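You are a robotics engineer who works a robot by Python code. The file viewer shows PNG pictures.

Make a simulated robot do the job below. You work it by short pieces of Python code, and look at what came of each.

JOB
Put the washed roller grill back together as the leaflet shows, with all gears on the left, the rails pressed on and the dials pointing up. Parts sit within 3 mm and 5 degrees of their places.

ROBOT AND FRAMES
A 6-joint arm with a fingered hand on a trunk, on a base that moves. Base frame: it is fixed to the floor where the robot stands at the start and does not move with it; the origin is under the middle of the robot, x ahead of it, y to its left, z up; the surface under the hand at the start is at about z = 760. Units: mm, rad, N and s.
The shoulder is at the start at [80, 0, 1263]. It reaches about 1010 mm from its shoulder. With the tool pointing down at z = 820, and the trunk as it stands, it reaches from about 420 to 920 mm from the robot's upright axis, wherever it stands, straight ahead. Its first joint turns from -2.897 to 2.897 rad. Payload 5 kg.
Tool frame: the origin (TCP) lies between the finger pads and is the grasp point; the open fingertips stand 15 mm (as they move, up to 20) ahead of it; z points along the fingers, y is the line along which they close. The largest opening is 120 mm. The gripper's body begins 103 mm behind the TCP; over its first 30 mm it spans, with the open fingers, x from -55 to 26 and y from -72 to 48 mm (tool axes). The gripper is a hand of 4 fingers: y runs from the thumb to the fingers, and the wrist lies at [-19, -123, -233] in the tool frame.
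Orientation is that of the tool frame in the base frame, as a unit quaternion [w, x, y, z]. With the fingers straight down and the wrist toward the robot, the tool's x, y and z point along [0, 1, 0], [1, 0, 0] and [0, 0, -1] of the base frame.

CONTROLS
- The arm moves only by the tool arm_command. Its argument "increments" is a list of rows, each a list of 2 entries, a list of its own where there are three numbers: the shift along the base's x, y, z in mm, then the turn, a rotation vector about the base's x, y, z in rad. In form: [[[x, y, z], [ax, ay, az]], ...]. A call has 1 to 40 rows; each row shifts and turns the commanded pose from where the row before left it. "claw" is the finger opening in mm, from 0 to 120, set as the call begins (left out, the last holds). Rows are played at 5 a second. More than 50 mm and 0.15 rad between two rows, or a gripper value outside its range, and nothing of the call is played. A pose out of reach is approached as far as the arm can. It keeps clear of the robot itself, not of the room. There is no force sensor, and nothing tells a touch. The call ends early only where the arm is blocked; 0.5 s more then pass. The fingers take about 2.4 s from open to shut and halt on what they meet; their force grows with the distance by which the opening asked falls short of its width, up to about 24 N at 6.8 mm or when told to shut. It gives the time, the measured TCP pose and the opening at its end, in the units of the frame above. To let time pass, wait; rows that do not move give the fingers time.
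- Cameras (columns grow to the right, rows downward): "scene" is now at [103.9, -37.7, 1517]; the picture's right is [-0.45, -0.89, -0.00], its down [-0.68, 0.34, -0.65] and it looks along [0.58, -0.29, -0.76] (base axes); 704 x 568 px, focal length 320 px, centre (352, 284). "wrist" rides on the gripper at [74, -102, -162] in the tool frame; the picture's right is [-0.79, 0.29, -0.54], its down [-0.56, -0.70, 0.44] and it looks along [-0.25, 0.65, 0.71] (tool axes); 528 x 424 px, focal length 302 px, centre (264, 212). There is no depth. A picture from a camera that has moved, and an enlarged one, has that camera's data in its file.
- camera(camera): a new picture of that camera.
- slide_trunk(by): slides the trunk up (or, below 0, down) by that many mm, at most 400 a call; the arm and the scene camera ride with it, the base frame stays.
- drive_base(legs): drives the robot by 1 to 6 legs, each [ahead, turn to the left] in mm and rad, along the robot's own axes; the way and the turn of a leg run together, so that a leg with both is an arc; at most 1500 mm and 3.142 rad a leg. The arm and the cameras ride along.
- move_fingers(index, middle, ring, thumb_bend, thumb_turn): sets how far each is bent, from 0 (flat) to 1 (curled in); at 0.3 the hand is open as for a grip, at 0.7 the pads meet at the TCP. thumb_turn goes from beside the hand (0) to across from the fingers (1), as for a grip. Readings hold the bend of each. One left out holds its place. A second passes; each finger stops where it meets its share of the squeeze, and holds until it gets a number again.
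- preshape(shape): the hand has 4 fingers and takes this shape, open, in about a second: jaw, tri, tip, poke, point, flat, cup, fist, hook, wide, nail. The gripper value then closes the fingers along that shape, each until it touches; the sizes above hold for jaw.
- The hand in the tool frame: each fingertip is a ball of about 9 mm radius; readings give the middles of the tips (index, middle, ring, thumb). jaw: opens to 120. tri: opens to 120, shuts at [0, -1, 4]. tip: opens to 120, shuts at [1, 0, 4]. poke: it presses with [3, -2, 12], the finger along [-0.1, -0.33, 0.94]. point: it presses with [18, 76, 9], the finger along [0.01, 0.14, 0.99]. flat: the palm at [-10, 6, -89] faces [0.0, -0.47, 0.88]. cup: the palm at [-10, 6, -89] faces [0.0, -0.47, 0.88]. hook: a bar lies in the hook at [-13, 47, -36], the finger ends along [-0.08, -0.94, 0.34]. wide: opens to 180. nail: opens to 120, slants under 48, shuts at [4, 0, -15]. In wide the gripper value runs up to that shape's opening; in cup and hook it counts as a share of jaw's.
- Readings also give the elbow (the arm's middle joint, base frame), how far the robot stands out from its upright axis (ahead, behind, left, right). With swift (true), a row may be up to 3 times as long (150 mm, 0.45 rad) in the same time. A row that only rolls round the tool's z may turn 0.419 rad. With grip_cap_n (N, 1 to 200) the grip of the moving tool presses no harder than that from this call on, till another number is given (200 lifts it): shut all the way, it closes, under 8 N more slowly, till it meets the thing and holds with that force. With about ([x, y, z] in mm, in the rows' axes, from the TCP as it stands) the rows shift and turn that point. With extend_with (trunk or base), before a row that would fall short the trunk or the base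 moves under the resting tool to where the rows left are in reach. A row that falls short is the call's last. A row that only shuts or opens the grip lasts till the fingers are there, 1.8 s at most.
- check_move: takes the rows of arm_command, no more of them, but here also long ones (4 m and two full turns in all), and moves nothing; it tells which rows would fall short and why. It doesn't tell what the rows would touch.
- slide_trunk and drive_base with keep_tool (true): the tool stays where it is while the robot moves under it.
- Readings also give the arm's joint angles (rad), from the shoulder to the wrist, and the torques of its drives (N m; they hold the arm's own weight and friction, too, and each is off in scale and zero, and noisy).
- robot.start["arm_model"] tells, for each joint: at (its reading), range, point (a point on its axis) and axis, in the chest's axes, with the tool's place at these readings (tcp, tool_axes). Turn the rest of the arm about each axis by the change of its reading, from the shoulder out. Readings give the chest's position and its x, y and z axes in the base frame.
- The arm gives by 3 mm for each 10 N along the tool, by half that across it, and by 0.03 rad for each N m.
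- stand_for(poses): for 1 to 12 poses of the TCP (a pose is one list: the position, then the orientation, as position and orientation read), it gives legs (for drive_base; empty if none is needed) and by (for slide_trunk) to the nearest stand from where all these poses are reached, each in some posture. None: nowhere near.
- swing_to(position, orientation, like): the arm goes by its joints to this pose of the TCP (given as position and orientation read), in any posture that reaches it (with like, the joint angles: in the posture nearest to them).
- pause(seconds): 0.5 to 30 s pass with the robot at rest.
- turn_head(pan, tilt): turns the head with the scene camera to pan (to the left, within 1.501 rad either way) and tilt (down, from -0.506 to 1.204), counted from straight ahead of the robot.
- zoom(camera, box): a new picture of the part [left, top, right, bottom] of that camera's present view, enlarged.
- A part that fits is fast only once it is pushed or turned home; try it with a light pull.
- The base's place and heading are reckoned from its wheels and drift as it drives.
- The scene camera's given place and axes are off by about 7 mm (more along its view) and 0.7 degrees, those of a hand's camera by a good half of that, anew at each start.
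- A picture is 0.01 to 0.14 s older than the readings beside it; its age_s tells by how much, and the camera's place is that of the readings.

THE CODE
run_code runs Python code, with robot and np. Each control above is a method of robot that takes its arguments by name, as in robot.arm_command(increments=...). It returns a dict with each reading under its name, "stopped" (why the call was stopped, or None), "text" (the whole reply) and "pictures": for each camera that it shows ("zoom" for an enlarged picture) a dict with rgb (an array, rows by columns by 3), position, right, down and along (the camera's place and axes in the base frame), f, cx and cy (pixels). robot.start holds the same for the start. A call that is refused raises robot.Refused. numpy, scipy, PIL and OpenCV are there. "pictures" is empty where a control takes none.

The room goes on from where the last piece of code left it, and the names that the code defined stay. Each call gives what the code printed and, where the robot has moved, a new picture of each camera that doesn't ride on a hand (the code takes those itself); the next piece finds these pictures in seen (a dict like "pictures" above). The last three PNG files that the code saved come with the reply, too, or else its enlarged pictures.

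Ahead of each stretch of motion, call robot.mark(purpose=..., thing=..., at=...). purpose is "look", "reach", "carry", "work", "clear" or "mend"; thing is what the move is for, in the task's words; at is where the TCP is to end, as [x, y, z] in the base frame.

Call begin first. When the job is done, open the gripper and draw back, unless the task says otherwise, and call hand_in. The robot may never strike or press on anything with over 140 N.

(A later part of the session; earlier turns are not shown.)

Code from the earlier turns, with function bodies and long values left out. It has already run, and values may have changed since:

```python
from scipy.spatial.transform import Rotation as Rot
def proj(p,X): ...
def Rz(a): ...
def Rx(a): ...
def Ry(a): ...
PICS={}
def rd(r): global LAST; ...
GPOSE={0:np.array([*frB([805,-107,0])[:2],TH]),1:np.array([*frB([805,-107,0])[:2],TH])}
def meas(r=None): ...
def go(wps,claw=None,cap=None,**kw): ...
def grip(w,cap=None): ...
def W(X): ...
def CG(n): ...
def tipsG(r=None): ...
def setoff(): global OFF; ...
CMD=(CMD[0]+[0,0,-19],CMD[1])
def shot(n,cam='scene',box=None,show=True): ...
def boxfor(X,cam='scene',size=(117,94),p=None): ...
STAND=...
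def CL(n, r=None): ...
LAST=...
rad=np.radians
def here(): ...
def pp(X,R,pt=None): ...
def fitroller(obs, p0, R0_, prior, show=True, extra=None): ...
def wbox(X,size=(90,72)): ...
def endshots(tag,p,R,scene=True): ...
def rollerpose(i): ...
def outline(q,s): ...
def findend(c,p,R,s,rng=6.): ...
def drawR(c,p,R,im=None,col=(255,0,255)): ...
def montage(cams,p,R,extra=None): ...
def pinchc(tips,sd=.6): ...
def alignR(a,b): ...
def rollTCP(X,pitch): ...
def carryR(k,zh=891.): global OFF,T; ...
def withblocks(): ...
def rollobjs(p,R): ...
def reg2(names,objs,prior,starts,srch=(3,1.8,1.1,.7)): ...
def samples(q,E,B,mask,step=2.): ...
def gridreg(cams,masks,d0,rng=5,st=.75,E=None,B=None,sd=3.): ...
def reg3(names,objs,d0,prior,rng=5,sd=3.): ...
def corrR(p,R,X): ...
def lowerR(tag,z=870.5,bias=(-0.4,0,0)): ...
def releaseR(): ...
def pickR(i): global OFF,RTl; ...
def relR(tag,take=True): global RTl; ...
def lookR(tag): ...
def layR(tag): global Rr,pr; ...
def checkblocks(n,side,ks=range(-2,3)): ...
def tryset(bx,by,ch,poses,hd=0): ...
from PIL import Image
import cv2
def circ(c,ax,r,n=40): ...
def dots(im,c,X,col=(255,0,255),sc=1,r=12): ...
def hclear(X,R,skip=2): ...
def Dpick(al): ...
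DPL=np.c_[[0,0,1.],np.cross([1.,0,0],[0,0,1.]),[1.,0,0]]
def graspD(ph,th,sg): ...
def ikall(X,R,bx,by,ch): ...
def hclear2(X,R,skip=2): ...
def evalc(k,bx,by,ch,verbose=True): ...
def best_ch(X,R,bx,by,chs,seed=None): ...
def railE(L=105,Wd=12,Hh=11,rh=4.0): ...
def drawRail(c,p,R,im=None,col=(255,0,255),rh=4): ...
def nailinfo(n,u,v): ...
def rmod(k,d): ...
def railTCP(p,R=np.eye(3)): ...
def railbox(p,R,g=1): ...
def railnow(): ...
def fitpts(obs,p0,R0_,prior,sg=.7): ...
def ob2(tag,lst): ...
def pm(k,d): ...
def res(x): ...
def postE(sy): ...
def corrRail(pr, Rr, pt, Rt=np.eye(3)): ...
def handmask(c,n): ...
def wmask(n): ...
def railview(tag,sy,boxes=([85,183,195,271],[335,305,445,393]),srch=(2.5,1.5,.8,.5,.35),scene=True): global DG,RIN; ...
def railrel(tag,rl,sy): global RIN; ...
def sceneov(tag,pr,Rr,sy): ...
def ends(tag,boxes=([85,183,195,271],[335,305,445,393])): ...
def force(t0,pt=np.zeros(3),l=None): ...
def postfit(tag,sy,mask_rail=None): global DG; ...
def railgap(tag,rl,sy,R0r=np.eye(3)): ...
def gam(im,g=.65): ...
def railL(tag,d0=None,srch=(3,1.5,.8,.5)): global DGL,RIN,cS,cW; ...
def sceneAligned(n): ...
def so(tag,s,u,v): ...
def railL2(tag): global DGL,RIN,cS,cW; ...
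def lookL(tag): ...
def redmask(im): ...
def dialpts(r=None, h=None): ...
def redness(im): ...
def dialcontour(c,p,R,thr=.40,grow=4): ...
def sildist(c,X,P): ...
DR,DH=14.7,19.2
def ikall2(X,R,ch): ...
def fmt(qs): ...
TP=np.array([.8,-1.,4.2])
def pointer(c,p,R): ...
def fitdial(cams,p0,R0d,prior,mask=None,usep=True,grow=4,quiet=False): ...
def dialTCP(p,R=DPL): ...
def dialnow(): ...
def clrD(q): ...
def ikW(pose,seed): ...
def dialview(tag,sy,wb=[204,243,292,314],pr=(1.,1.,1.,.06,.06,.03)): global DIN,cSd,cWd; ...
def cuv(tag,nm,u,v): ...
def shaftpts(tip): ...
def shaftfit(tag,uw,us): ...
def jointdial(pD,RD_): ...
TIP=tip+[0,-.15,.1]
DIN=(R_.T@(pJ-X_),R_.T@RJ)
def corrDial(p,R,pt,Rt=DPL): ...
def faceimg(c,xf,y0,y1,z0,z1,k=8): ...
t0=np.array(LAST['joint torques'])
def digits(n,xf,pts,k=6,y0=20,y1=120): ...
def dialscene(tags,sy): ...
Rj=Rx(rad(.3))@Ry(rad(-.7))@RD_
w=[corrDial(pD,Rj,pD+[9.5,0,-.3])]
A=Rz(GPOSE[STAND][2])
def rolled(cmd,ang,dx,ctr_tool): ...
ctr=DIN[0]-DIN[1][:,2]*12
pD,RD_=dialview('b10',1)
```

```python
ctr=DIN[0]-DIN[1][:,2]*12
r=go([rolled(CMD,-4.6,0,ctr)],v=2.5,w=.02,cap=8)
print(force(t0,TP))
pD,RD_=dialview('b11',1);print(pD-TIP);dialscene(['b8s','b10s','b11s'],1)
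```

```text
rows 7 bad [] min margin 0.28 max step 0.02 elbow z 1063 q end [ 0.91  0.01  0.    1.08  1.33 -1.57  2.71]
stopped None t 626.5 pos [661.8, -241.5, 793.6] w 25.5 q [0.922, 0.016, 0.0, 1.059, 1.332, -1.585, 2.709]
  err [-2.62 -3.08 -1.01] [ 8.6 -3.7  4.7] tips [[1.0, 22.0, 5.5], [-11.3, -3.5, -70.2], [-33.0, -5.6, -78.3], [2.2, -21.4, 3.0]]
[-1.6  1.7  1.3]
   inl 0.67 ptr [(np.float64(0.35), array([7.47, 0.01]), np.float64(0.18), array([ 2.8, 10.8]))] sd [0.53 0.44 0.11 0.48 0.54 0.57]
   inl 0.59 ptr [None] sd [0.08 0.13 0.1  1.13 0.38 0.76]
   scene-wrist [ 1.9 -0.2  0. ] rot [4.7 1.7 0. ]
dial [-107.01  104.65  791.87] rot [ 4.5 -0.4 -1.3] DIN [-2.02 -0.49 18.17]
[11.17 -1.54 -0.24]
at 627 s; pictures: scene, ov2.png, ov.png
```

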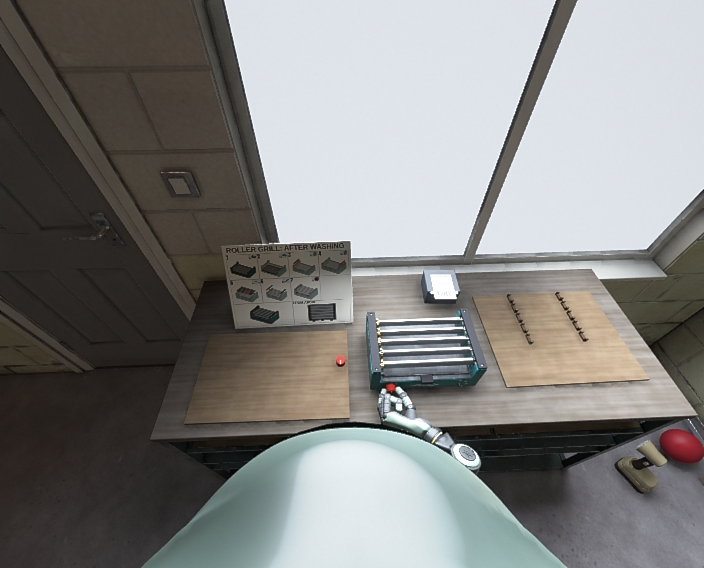

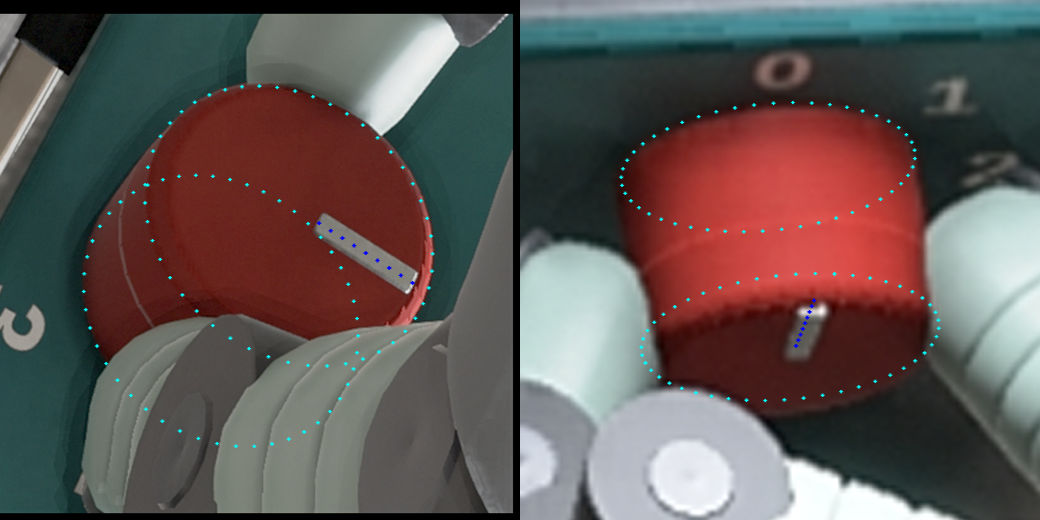

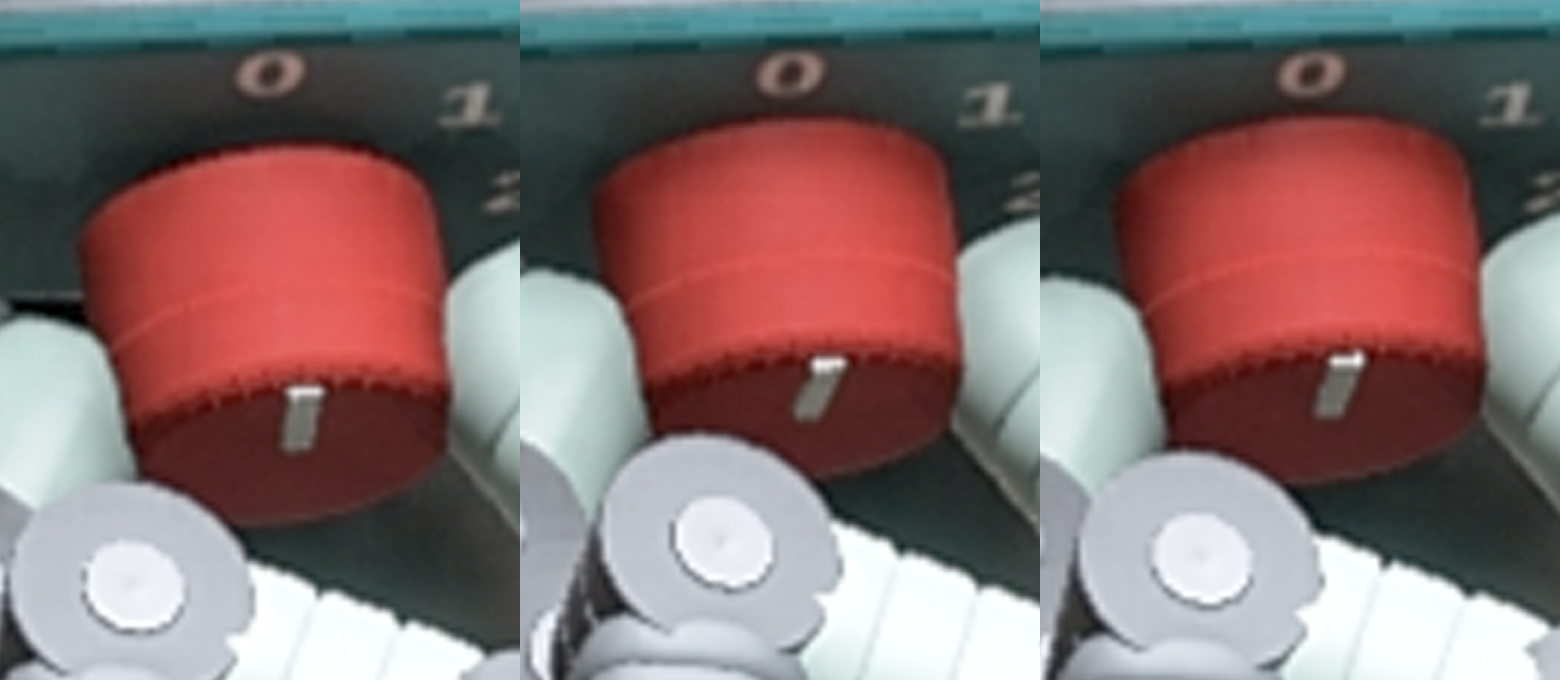

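```python
ctr=DIN[0]-DIN[1][:,2]*12
r=go([rolled(CMD,-4.3,0,ctr)],v=2.5,w=.02)
print(force(t0,TP))
pD,RD_=dialview('b12',1);print(pD-TIP);dialscene(['b8s','b11s','b12s'],1)
```

```text
rows 6 bad [] min margin 0.29 max step 0.03 elbow z 1062 q end [ 0.9  -0.02  0.    1.15  1.3  -1.54  2.7 ]
stopped None t 627.9 pos [662.6, -241.2, 793.9] w 25.9 q [0.909, -0.016, 0.0, 1.127, 1.304, -1.548, 2.691]
  err [-1.87 -2.91 -0.79] [ 6.9 -7.7  0.6] tips [[1.0, 22.0, 5.5], [-11.3, -3.5, -70.2], [-33.0, -5.6, -78.3], [1.8, -22.0, 2.4]]
[-6.9 -1.   1.8]
   inl 0.68 ptr [(np.float64(0.4), array([7.45, 0.01]), np.float64(0.2), array([ 2.8, 10.7]))] sd [0.48 0.38 0.11 0.48 0.55 0.56]
   inl 0.67 ptr [None] sd [0.08 0.1  0.1  1.13 0.39 0.69]
   scene-wrist [1.  0.2 0. ] rot [-0.1  2.   0.6]
dial [-106.27  104.78  792.32] rot [-0.1 -0.5 -2.1] DIN [-2.13 -0.72 18.21]
[11.91 -1.4   0.21]
at 628 s; pictures: scene, ov2.png, ov.png
```

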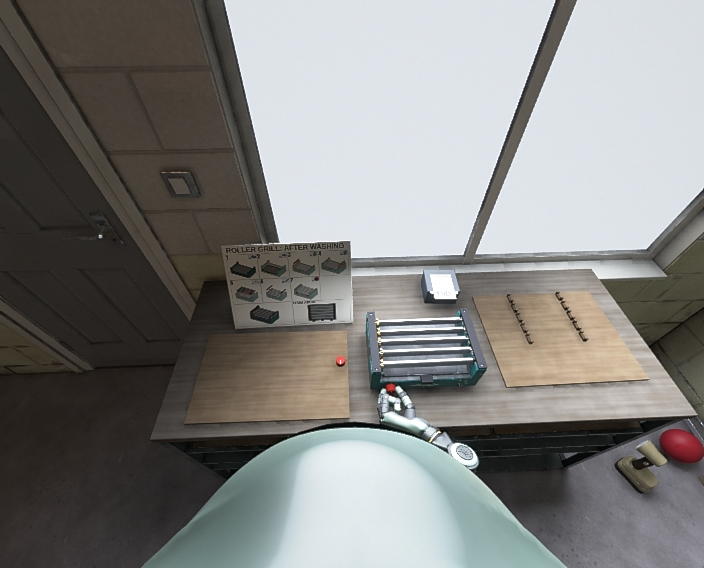

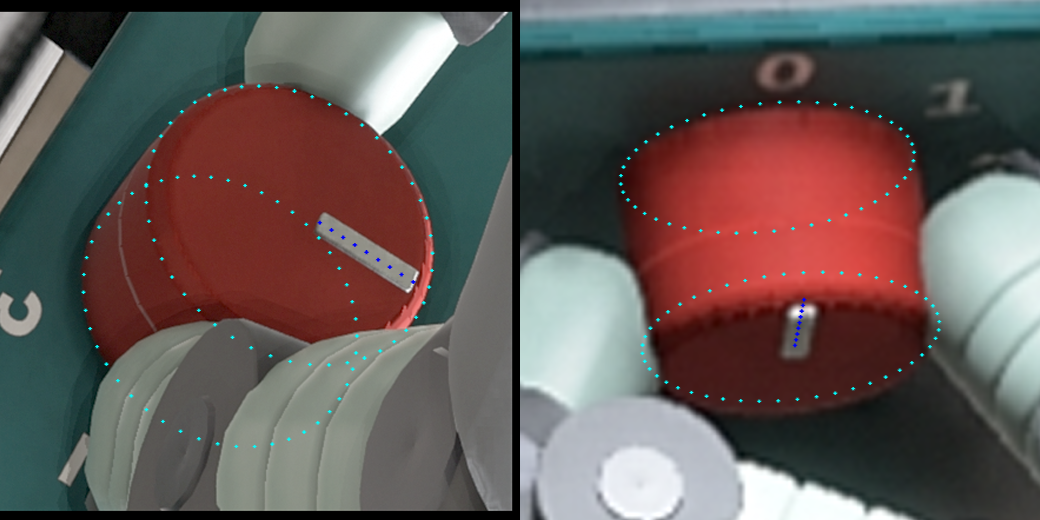

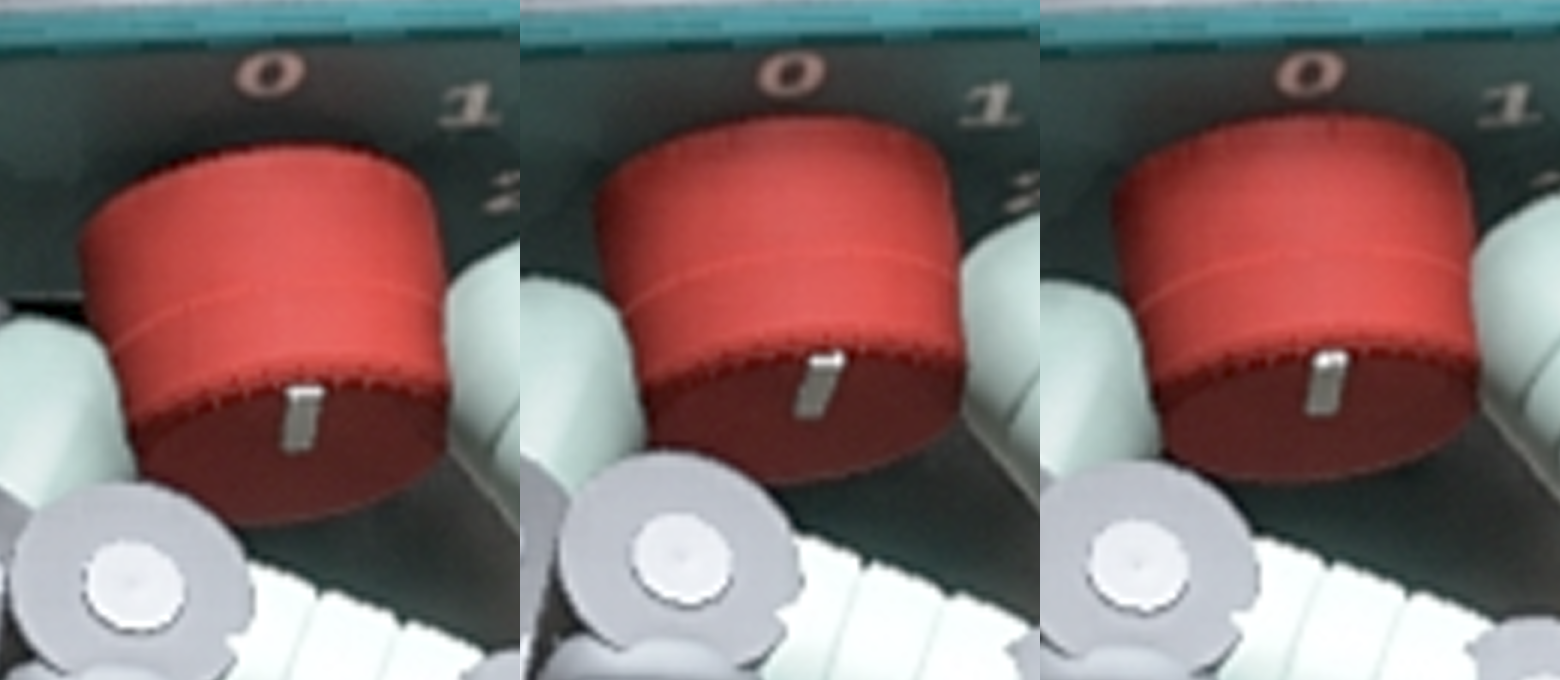

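```python
robot.mark(purpose='work',thing='dial',at=W([-123,104.8,793.2]).tolist())
r=go([rolled(CMD,0,-7,ctr)],v=2.5,w=.02)
print(force(t0,TP))
pD,RD_=dialview('b13',1);print(pD-TIP);dialscene(['b8s','b12s','b13s'],1)
```

```text
rows 5 bad [] min margin 0.30 max step 0.02 elbow z 1061 q end [ 0.92 -0.03  0.    1.16  1.29 -1.55  2.7 ]
stopped None t 629.0 pos [655.2, -238.7, 792.7] w 25.8 q [0.929, -0.024, 0.0, 1.138, 1.293, -1.564, 2.688]
  err [-2.69 -2.8  -1.99] [ 7.7 -4.8  3.3] tips [[0.8, 20.5, 4.5], [-11.3, -3.5, -70.2], [-33.0, -5.6, -78.3], [1.4, -21.5, 3.1]]
[ 0.6  1.2 -0.7]
   inl 0.67 ptr [(np.float64(0.4), array([7.45, 0.03]), np.float64(-0.04), array([ 2.8, 10.7]))] sd [0.5  0.41 0.11 0.48 0.52 0.57]
   inl 0.59 ptr [None] sd [0.07 0.13 0.1  1.13 0.33 0.62]
   scene-wrist [3.3 0.1 0. ] rot [-1.7  3.   2.6]
dial [-113.86  104.72  791.45] rot [-1.6 -0.7 -0.7] DIN [-2.56 -0.73 18.35]
[ 4.31 -1.47 -0.65]
at 629 s; pictures: scene, ov2.png, ov.png
```

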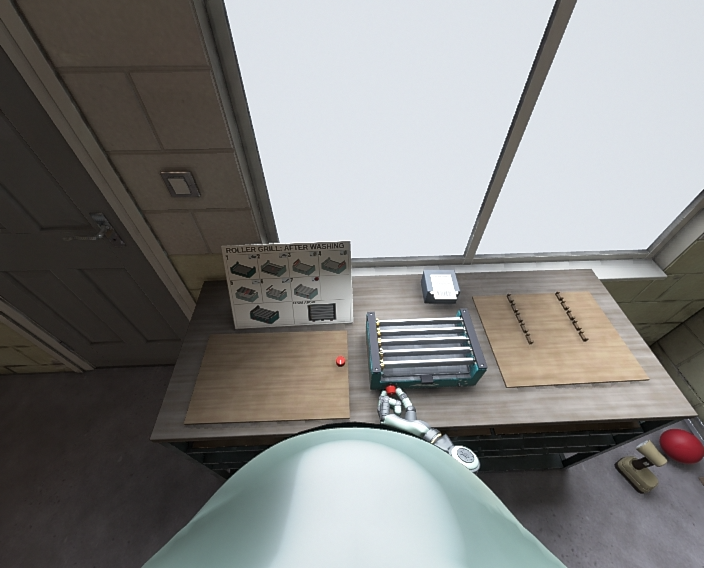

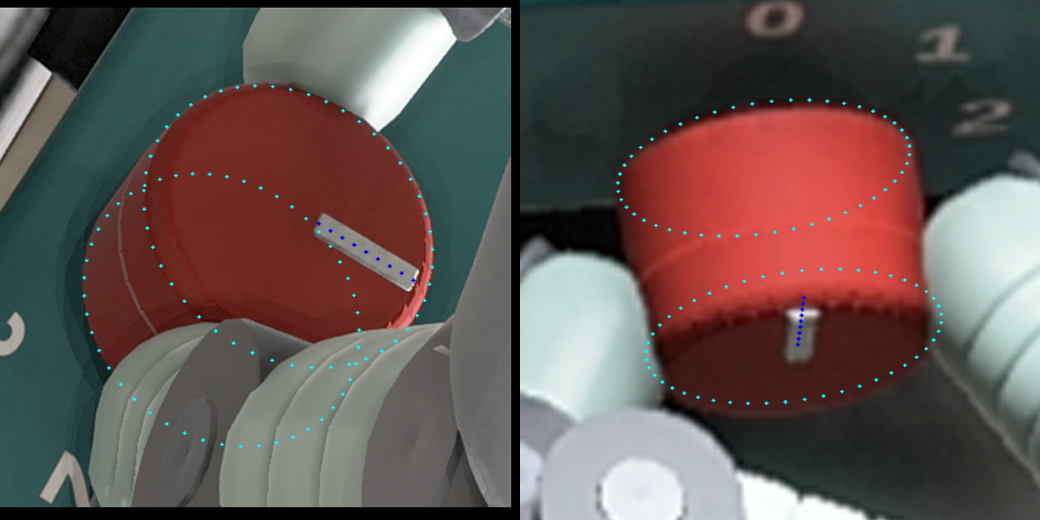

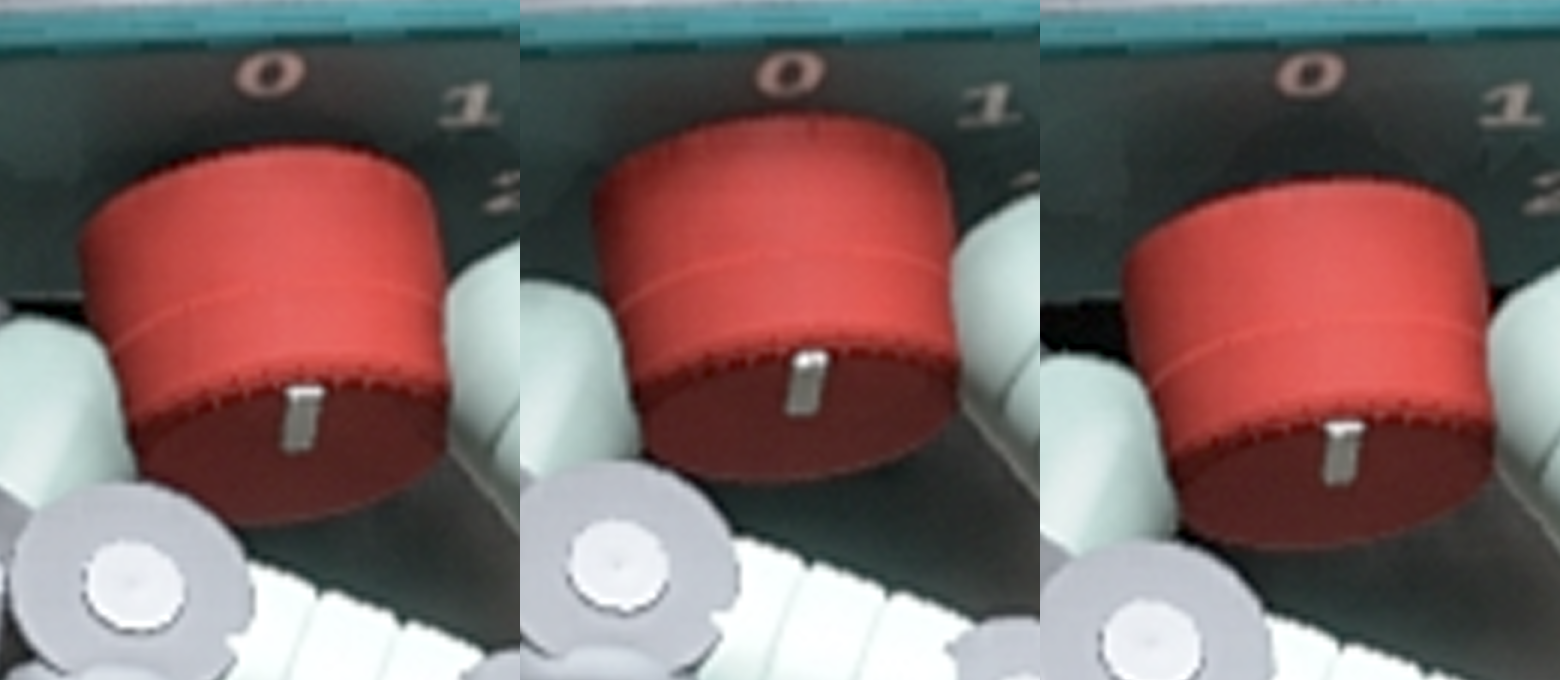

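```python
robot.mark(purpose='work',thing='dial',at=W([-119,104.8,793.2]).tolist())
ctr=DIN[0]-DIN[1][:,2]*12
r=go([rolled(CMD,.3,6,ctr)],v=2.5,w=.02)
pD,RD_=dialview('b14',1);roll=np.degrees(Rot.from_matrix(RD_@DPL.T).as_rotvec())[0];print(force(t0,TP),pD-TIP)
if abs(roll)<2:
    r=grip(35);pD,RD_=dialview('b15',1);dialscene(['b12s','b14s','b15s'],1)
else: dialscene(['b12s','b13s','b14s'],1)
```

```text
rows 5 bad [] min margin 0.30 max step 0.02 elbow z 1062 q end [ 0.91 -0.02  0.    1.14  1.3  -1.54  2.7 ]
stopped None t 630.3 pos [660.8, -239.8, 792.9] w 26.1 q [0.915, -0.016, 0.0, 1.129, 1.3, -1.553, 2.69]
  err [-2.73 -1.84 -1.79] [ 2.3 -4.7  0.7] tips [[0.8, 20.5, 4.5], [-11.3, -3.5, -70.2], [-33.0, -5.6, -78.3], [0.4, -22.0, 2.8]]
   inl 0.68 ptr [(np.float64(0.34), array([ 7.49, -0.01]), np.float64(0.03), array([ 2.8, 10.7]))] sd [0.48 0.38 0.11 0.48 0.53 0.57]
   inl 0.65 ptr [None] sd [0.07 0.12 0.1  1.12 0.35 0.63]
   scene-wrist [ 1.9 -0.4  0. ] rot [-3.6  3.8  2.1]
dial [-108.33  105.5   791.9 ] rot [-3.7 -0.1 -0.5] DIN [-2.74 -0.8  18.19]
[-2.6  1.8 -0.4] [ 9.84 -0.69 -0.2 ]
at 630 s; pictures: scene, ov2.png, ov.png
```

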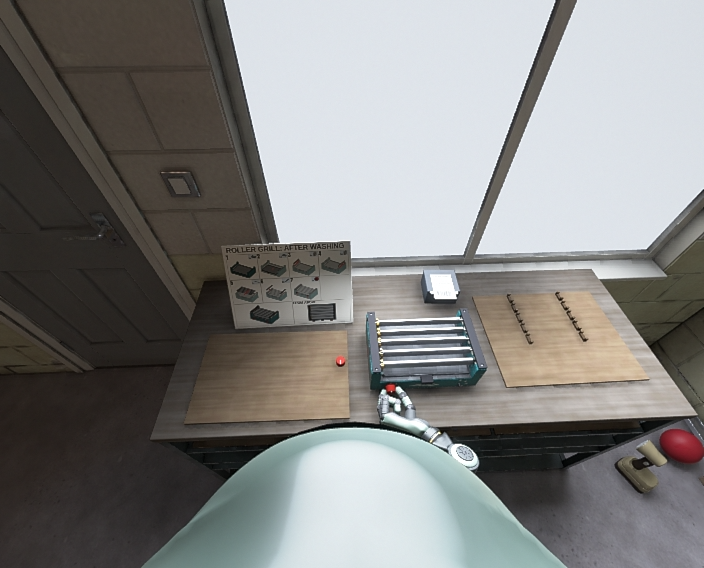

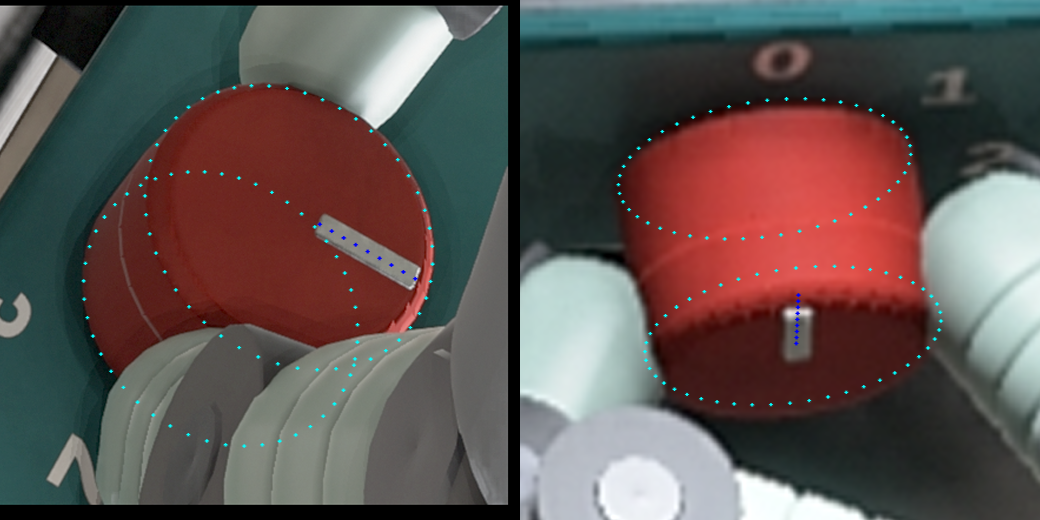

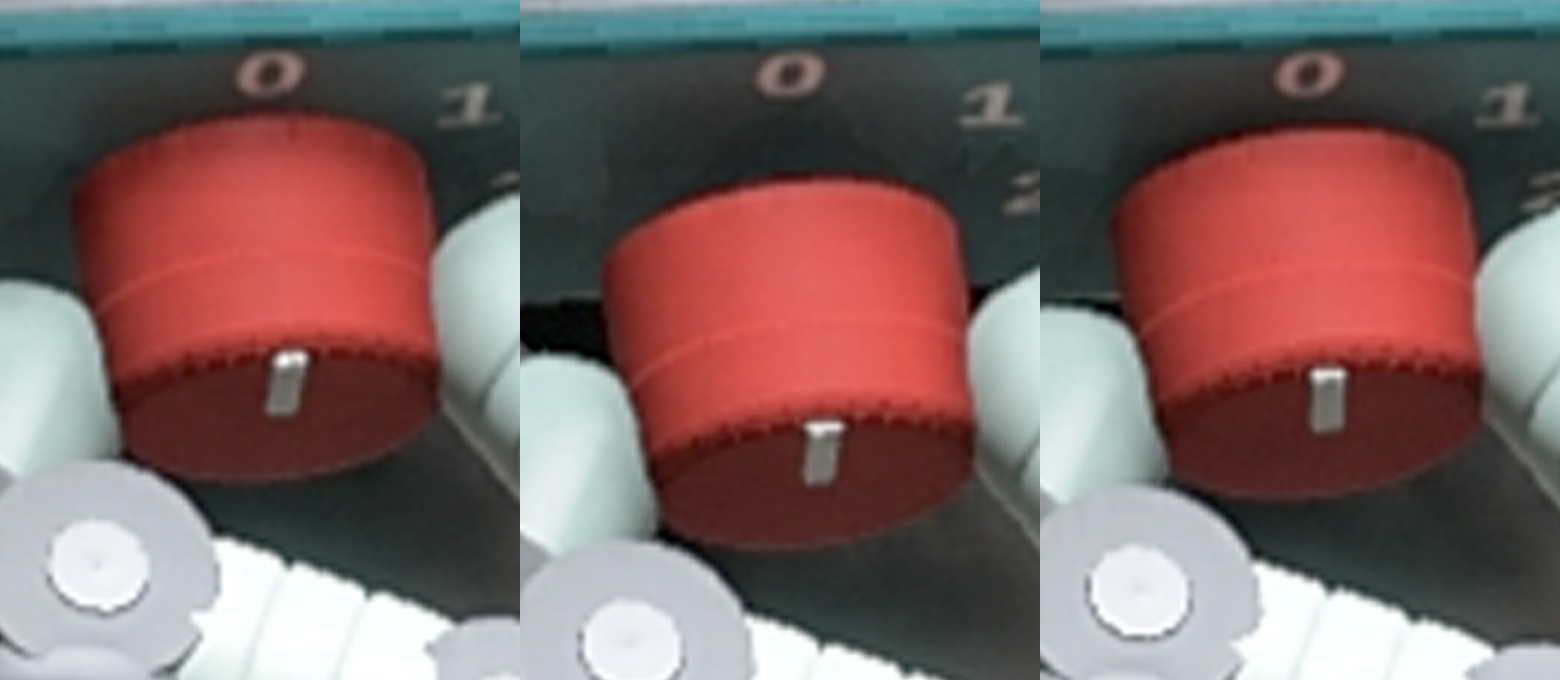

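```python
ctr=DIN[0]-DIN[1][:,2]*12
r=go([rolled(CMD,3.0,1.5,ctr)],v=1.5,w=.02)
pD,RD_=dialview('b15',1);roll=np.degrees(Rot.from_matrix(RD_@DPL.T).as_rotvec())[0];print(force(t0,TP),pD-TIP)
if abs(roll)<1.8:
    r=grip(35);pD,RD_=dialview('b16',1);dialscene(['b12s','b15s','b16s'],1)
else: dialscene(['b12s','b14s','b15s'],1)
```

```text
rows 5 bad [] min margin 0.29 max step 0.01 elbow z 1063 q end [ 0.91  0.    0.    1.09  1.32 -1.56  2.71]
stopped None t 631.4 pos [661.7, -241.4, 793.6] w 26.2 q [0.92, 0.007, 0.0, 1.075, 1.326, -1.571, 2.698]
  err [-3.22 -2.88 -1.05] [ 3.5 -5.4 -0.2] tips [[0.6, 22.5, 5.0], [-11.3, -3.5, -70.2], [-33.0, -5.6, -78.3], [0.4, -22.0, 2.8]]
   inl 0.7 ptr [(np.float64(0.32), array([ 7.48, -0.  ]), np.float64(0.08), array([ 2.8, 10.7]))] sd [0.48 0.39 0.12 0.48 0.58 0.56]
   inl 0.64 ptr [None] sd [0.07 0.11 0.1  1.13 0.34 0.57]
   scene-wrist [1.  0.1 0. ] rot [-1.3  1.8  1.9]
dial [-107.3   104.85  793.1 ] rot [-1.3 -1.  -0.4] DIN [-3.17 -0.3  17.77]
[-5.5  2.2  0.3] [10.87 -1.33  1.  ]
stopped None t 632.9 pos [662.6, -241.3, 792.5] w 33.5 q [0.918, 0.007, 0.0, 1.075, 1.328, -1.567, 2.698]
  err [-2.32 -2.78 -2.15] [ 4.2 -7.  -4.7] tips [[-0.4, 26.4, 5.3], [-11.1, -5.3, -61.9], [-33.3, -5.8, -71.9], [-1.4, -26.8, 4.4]]
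code290:10: RuntimeWarning: invalid value encountered in sqrt
  sc=abs(np.linalg.norm(m)-7.5)+abs(np.sqrt(12*w[0])-2.5)+abs(np.sqrt(12*w[1])-10.6)*.3
   inl 0.77 ptr [(np.float64(0.34), array([ 7.46, -0.01]), np.float64(0.3), array([ 2.8, 10.6]))] sd [0.39 0.3  0.11 0.48 0.48 0.55]
   inl 0.67 ptr [None] sd [0.08 0.1  0.1  1.12 0.39 0.57]
   scene-wrist [ 2.9 -1.2  0. ] rot [-1.1  1.3 -1. ]
dial [-107.92  105.71  791.8 ] rot [-1.2 -1.  -3.1] DIN [-2.73  0.35 16.44]
at 633 s; pictures: scene, ov2.png, ov.png
```

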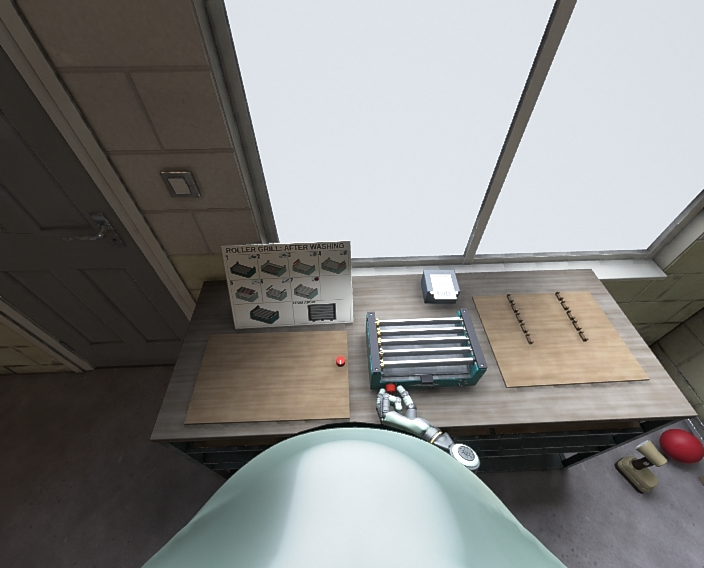

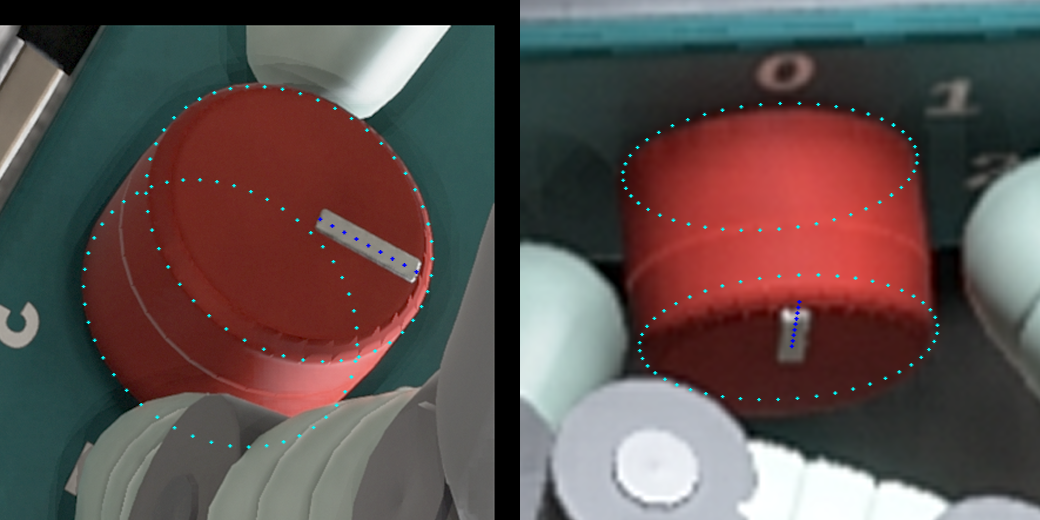

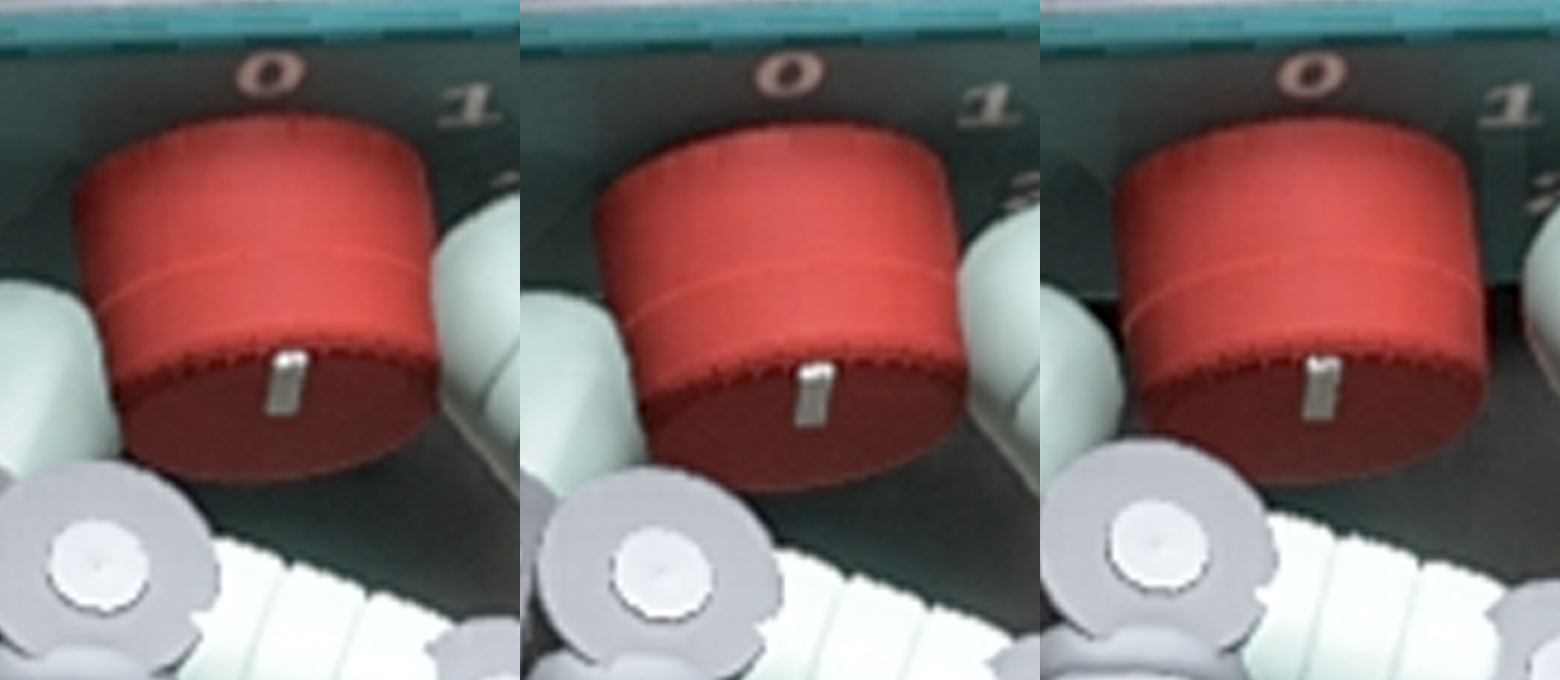

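```python
robot.mark(purpose='work',thing='dial',at=W([-141,104.8,796]).tolist())
FC=pD-RD_[:,2]*DH;FC[1]=(FC[1]+pD[1])/2;print(FC)
setoff();X_,R_=here();Rpd=R_.copy();NT=np.array([2.,1.,18.]);POSE_PINCH=(CMD[0].copy(),CMD[1].copy())
r=go([rolled(CMD,0,-28,ctr)],v=10,w=.02)
r=go([pp(FC+[-7,0,0],Rpd,NT)],claw=0,cap=24,v=3,w=.02)
if LAST['width']>2: r=grip(0)
X_,R_=here();print(X_+R_@NT,FC);t0=np.array(LAST['joint torques'])
shot('b17x','wrist',box=[194,225,304,313]);shot('b17s',box=boxfor([-125,105,795]),show=False);dialscene(['b16s','b17s'],1)
```

```text
[-127.08  106.23  791.45]
rows 5 bad [] min margin 0.29 max step 0.03 elbow z 1062 q end [ 0.98 -0.04  0.    1.14  1.29 -1.62  2.7 ]
stopped None t 634.4 pos [636.5, -231.7, 792.4] w 33.6 q [0.991, -0.033, 0.0, 1.121, 1.293, -1.632, 2.686]
  err [-2.1  -2.73 -2.25] [ 3.2 -5.5 -3. ] tips [[-0.4, 26.4, 5.3], [-11.3, -5.1, -55.9], [-32.6, -8.0, -65.2], [0.5, -28.8, 3.1]]
rows 4 bad [] min margin 0.29 max step 0.02 elbow z 1062 q end [ 0.98 -0.05  0.    1.16  1.3  -1.63  2.71]
stopped None t 636.7 pos [637.6, -232.3, 795.5] w 0.1 q [0.99, -0.038, 0.0, 1.14, 1.295, -1.634, 2.7]
  err [-2.29 -3.12 -3.79] [ 2.9 -5.6 -5.8] tips [[6.8, 4.0, 5.0], [-11.0, -3.9, -61.6], [-33.0, -7.9, -71.2], [-0.1, -6.9, 3.4]]
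[-133.95  105.89  789.8 ] [-127.08  106.23  791.45]
at 637 s; pictures: scene, b17x.png, ov.png
```

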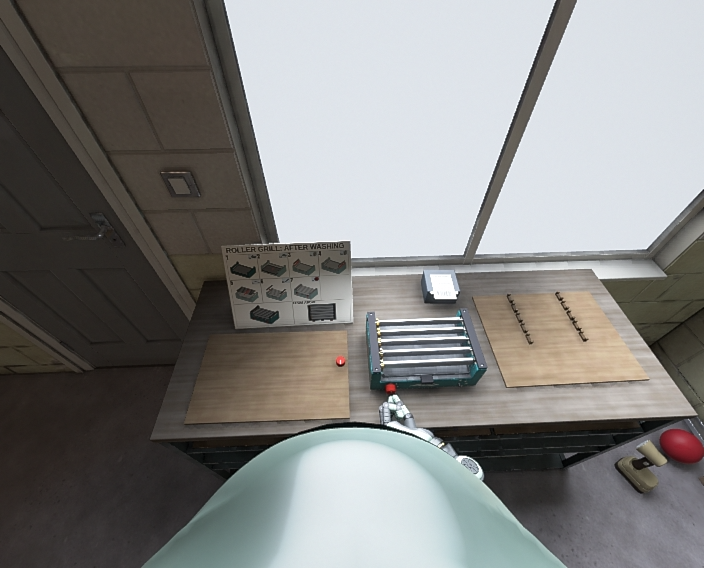

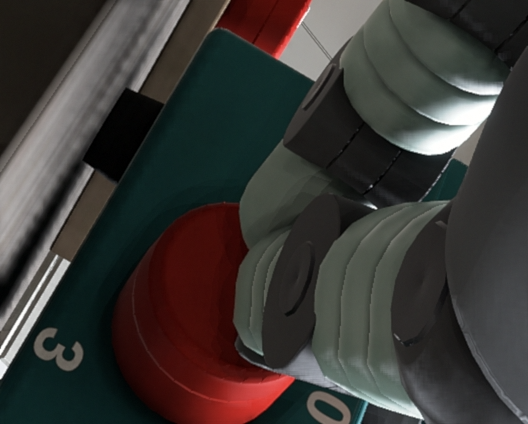

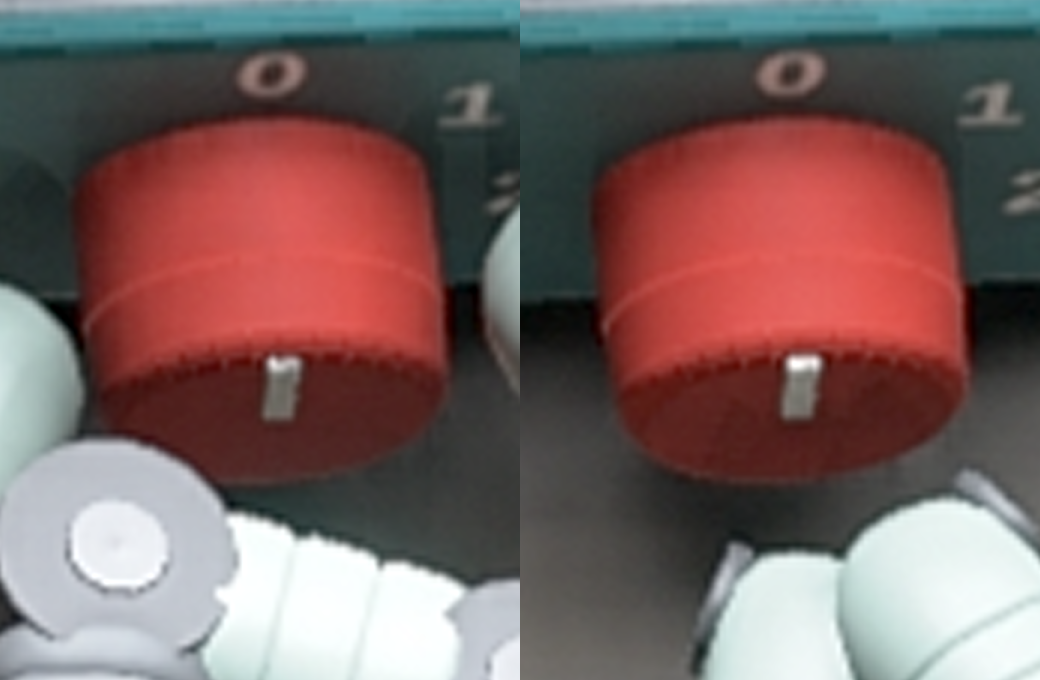

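```python
r=go([(CMD[0]+A@[1,12,0],CMD[1]),(CMD[0]+A@[11,12,0],CMD[1])],v=3.5,w=.02,blend=1)
X_,R_=here();print(X_+R_@NT,force(t0,NT))
shot('b18s',box=boxfor([-125,105,795]),show=False);dialscene(['b17s','b18s'],1)
```

```text
rows 9 bad [] min margin 0.27 max step 0.02 elbow z 1062 q end [ 0.92 -0.06  0.    1.17  1.32 -1.58  2.73]
stopped None t 639.2 pos [650.0, -224.7, 796.6] w 0.1 q [0.939, -0.051, 0.0, 1.155, 1.319, -1.592, 2.716]
  err [-4.32 -3.05 -2.69] [ 2.9 -5.6 -5.8] tips [[4.2, -2.0, 2.7], [-11.1, -4.0, -56.1], [-32.3, -9.1, -65.4], [-9.5, -0.6, 0.5]]
[-124.88  117.26  790.9 ] [-7.  -2.4  0.3]
at 640 s; pictures: scene, ov.png
```

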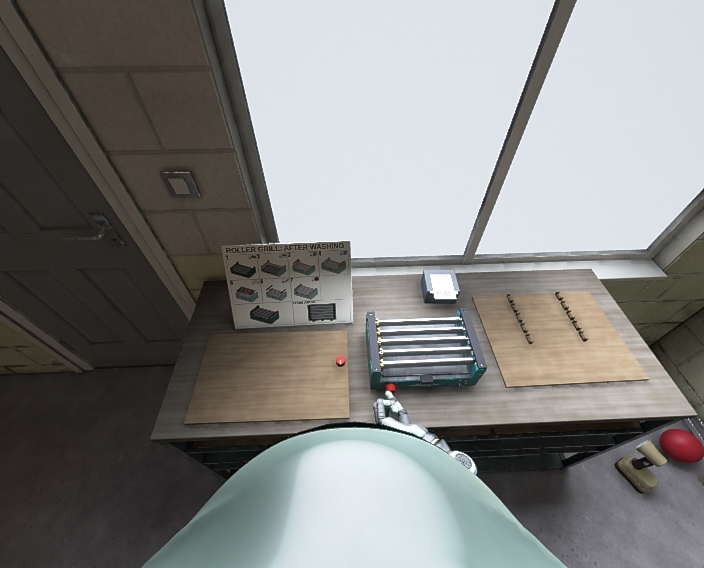

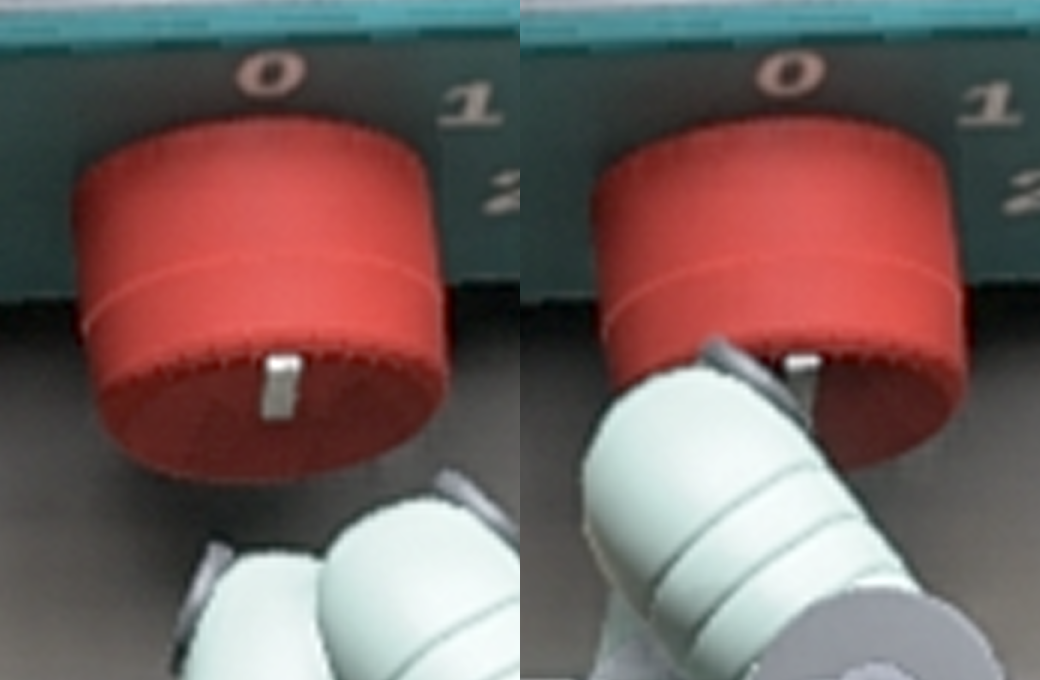

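```python
robot.mark(purpose='mend',thing='dial',at=W([-150,104.8,796]).tolist())
PK=np.array([3.,-2,12])
r=go([(CMD[0]+A@[-10,0,0],CMD[1]),pp(FC+[-20,0,0],Rpd,PK)],v=6,w=.02,blend=3)
r=robot.preshape(shape='poke');rd(r);print(r['fingertips'])
X_,R_=here();print(X_+R_@PK,FC,np.round(tipsG(),1));t0=np.array(LAST['joint torques'])
shot('b19x','wrist',box=[194,225,304,313]);shot('b19s',box=boxfor([-125,105,795]));dialscene(['b18s','b19s'],1)
```

```text
rows 6 bad [] min margin 0.28 max step 0.02 elbow z 1062 q end [ 0.99 -0.06  0.    1.18  1.29 -1.64  2.71]
stopped None t 641.7 pos [632.9, -227.3, 797.0] w 0.1 q [1.0, -0.056, 0.0, 1.161, 1.29, -1.646, 2.7]
  err [-1.43 -3.77 -1.8 ] [ 2.9 -5.6 -5.8] tips [[4.2, -2.0, 2.7], [-11.1, -4.0, -56.1], [-32.8, -8.2, -66.7], [-9.5, -0.6, 0.5]]
stopped None t 643.5 pos [634.7, -227.1, 796.4] w 0.1 q [0.997, -0.051, 0.0, 1.159, 1.286, -1.649, 2.717]
[[4.2, -2.0, 2.7], [-11.5, -3.5, -49.7], [-32.9, -9.3, -61.0], [21.0, 6.6, -44.0]]
[-144.34  106.55  791.06] [-127.08  106.23  791.45] [[-153.7  105.8  791.9]
 [-201.3  102.3  818.5]
 [-207.4   97.7  842.2]
 [-203.4  109.8  784.9]]
at 644 s; pictures: scene, b19x.png, b19s.png, ov.png
```

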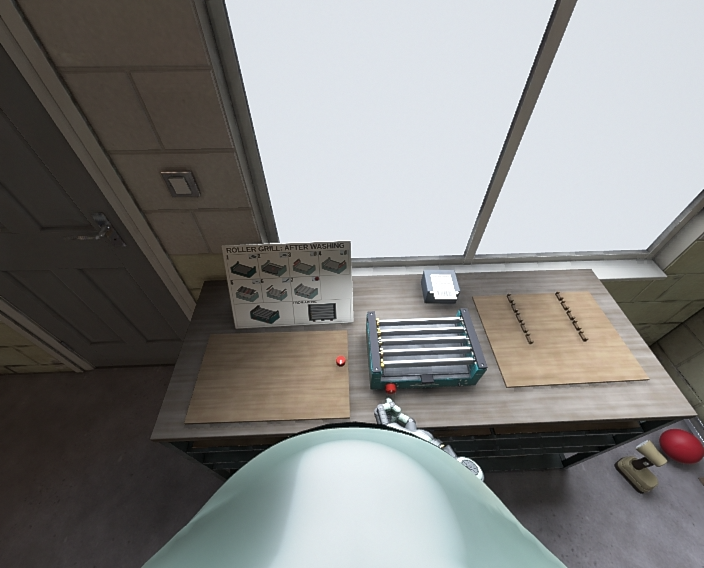

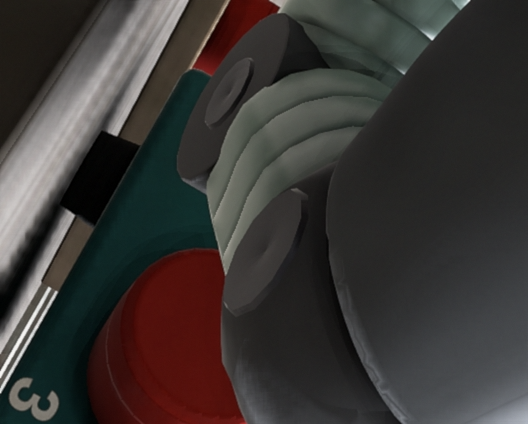

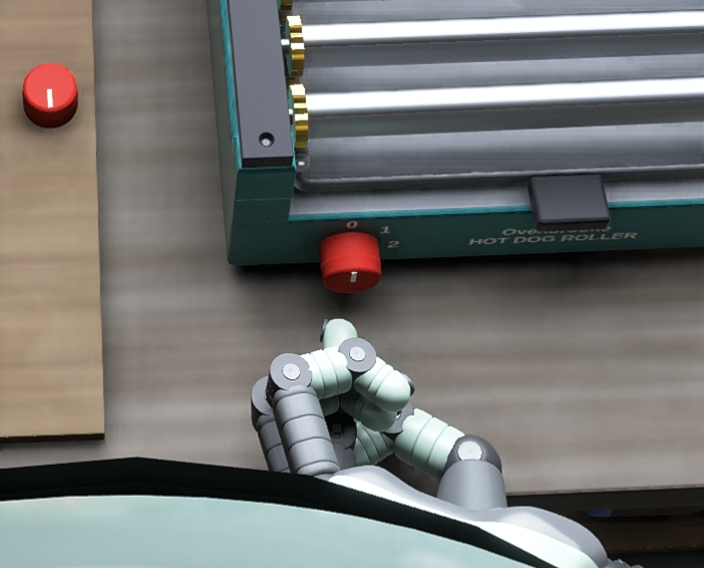

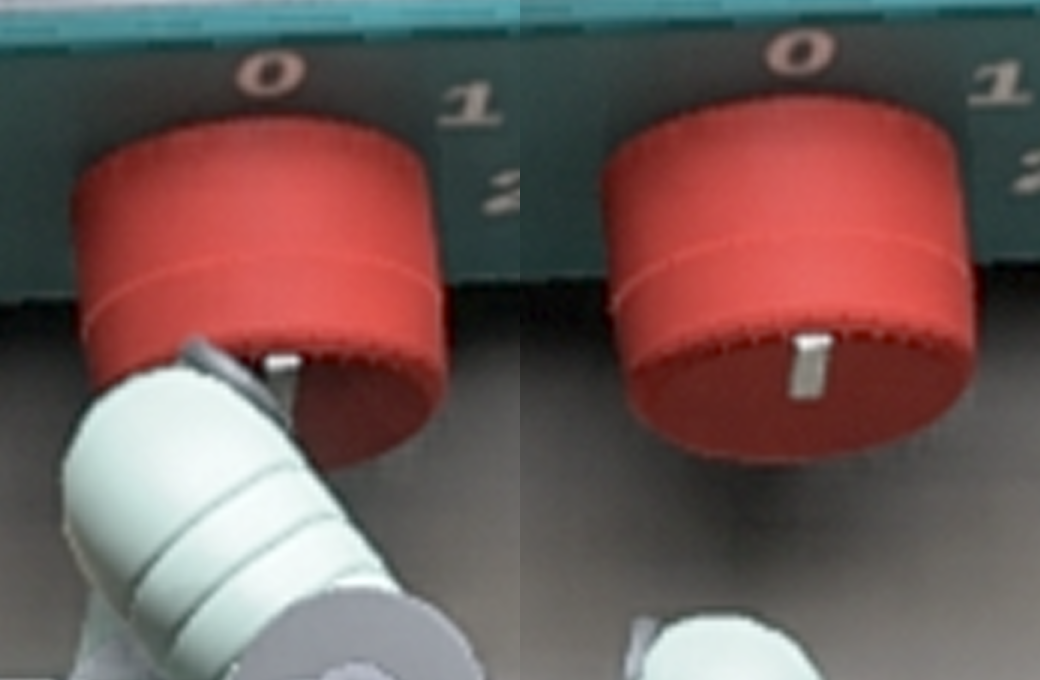

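```python
shot('b19f','wrist',show=False)
c=CG('b19s');im=cv2.resize(gam(c['rgb']),None,fx=3,fy=3,interpolation=cv2.INTER_CUBIC);dots(im,c,tipsG()+[2.5,-1,0],(0,0,255),sc=3,r=60);dots(im,c,[FC+[2.5,-1,0]],(0,255,0),sc=3,r=60)
c=CL('b19f');i2=cv2.resize(gam(c['rgb']),None,fx=3,fy=3,interpolation=cv2.INTER_CUBIC);dots(i2,c,tipsG(),(0,0,255),sc=3,r=60);dots(i2,c,dialpts()[:96]@DPL.T+pD,(0,255,255),sc=3,r=16)
Image.fromarray(np.hstack([im[650:1450,700:1500],i2[450:1250,500:1250]])).save('ov.png');print(LAST['bend'],LAST['robot x, y, heading'],PICS['b18s']['last']['robot x, y, heading'],PICS['b18s']['last']['bend'],PICS['b17s']['last']['bend'])
```

```text
[0.71, 0.9, 0.93, 1.0, 0.84] [258.3, 50.4, -0.397] [258.2, 50.4, -0.397] [0.71, 0.93, 0.95, 0.7, 1.0] [0.7, 0.97, 0.98, 0.7, 1.0]
at 644 s; pictures: ov.png
```

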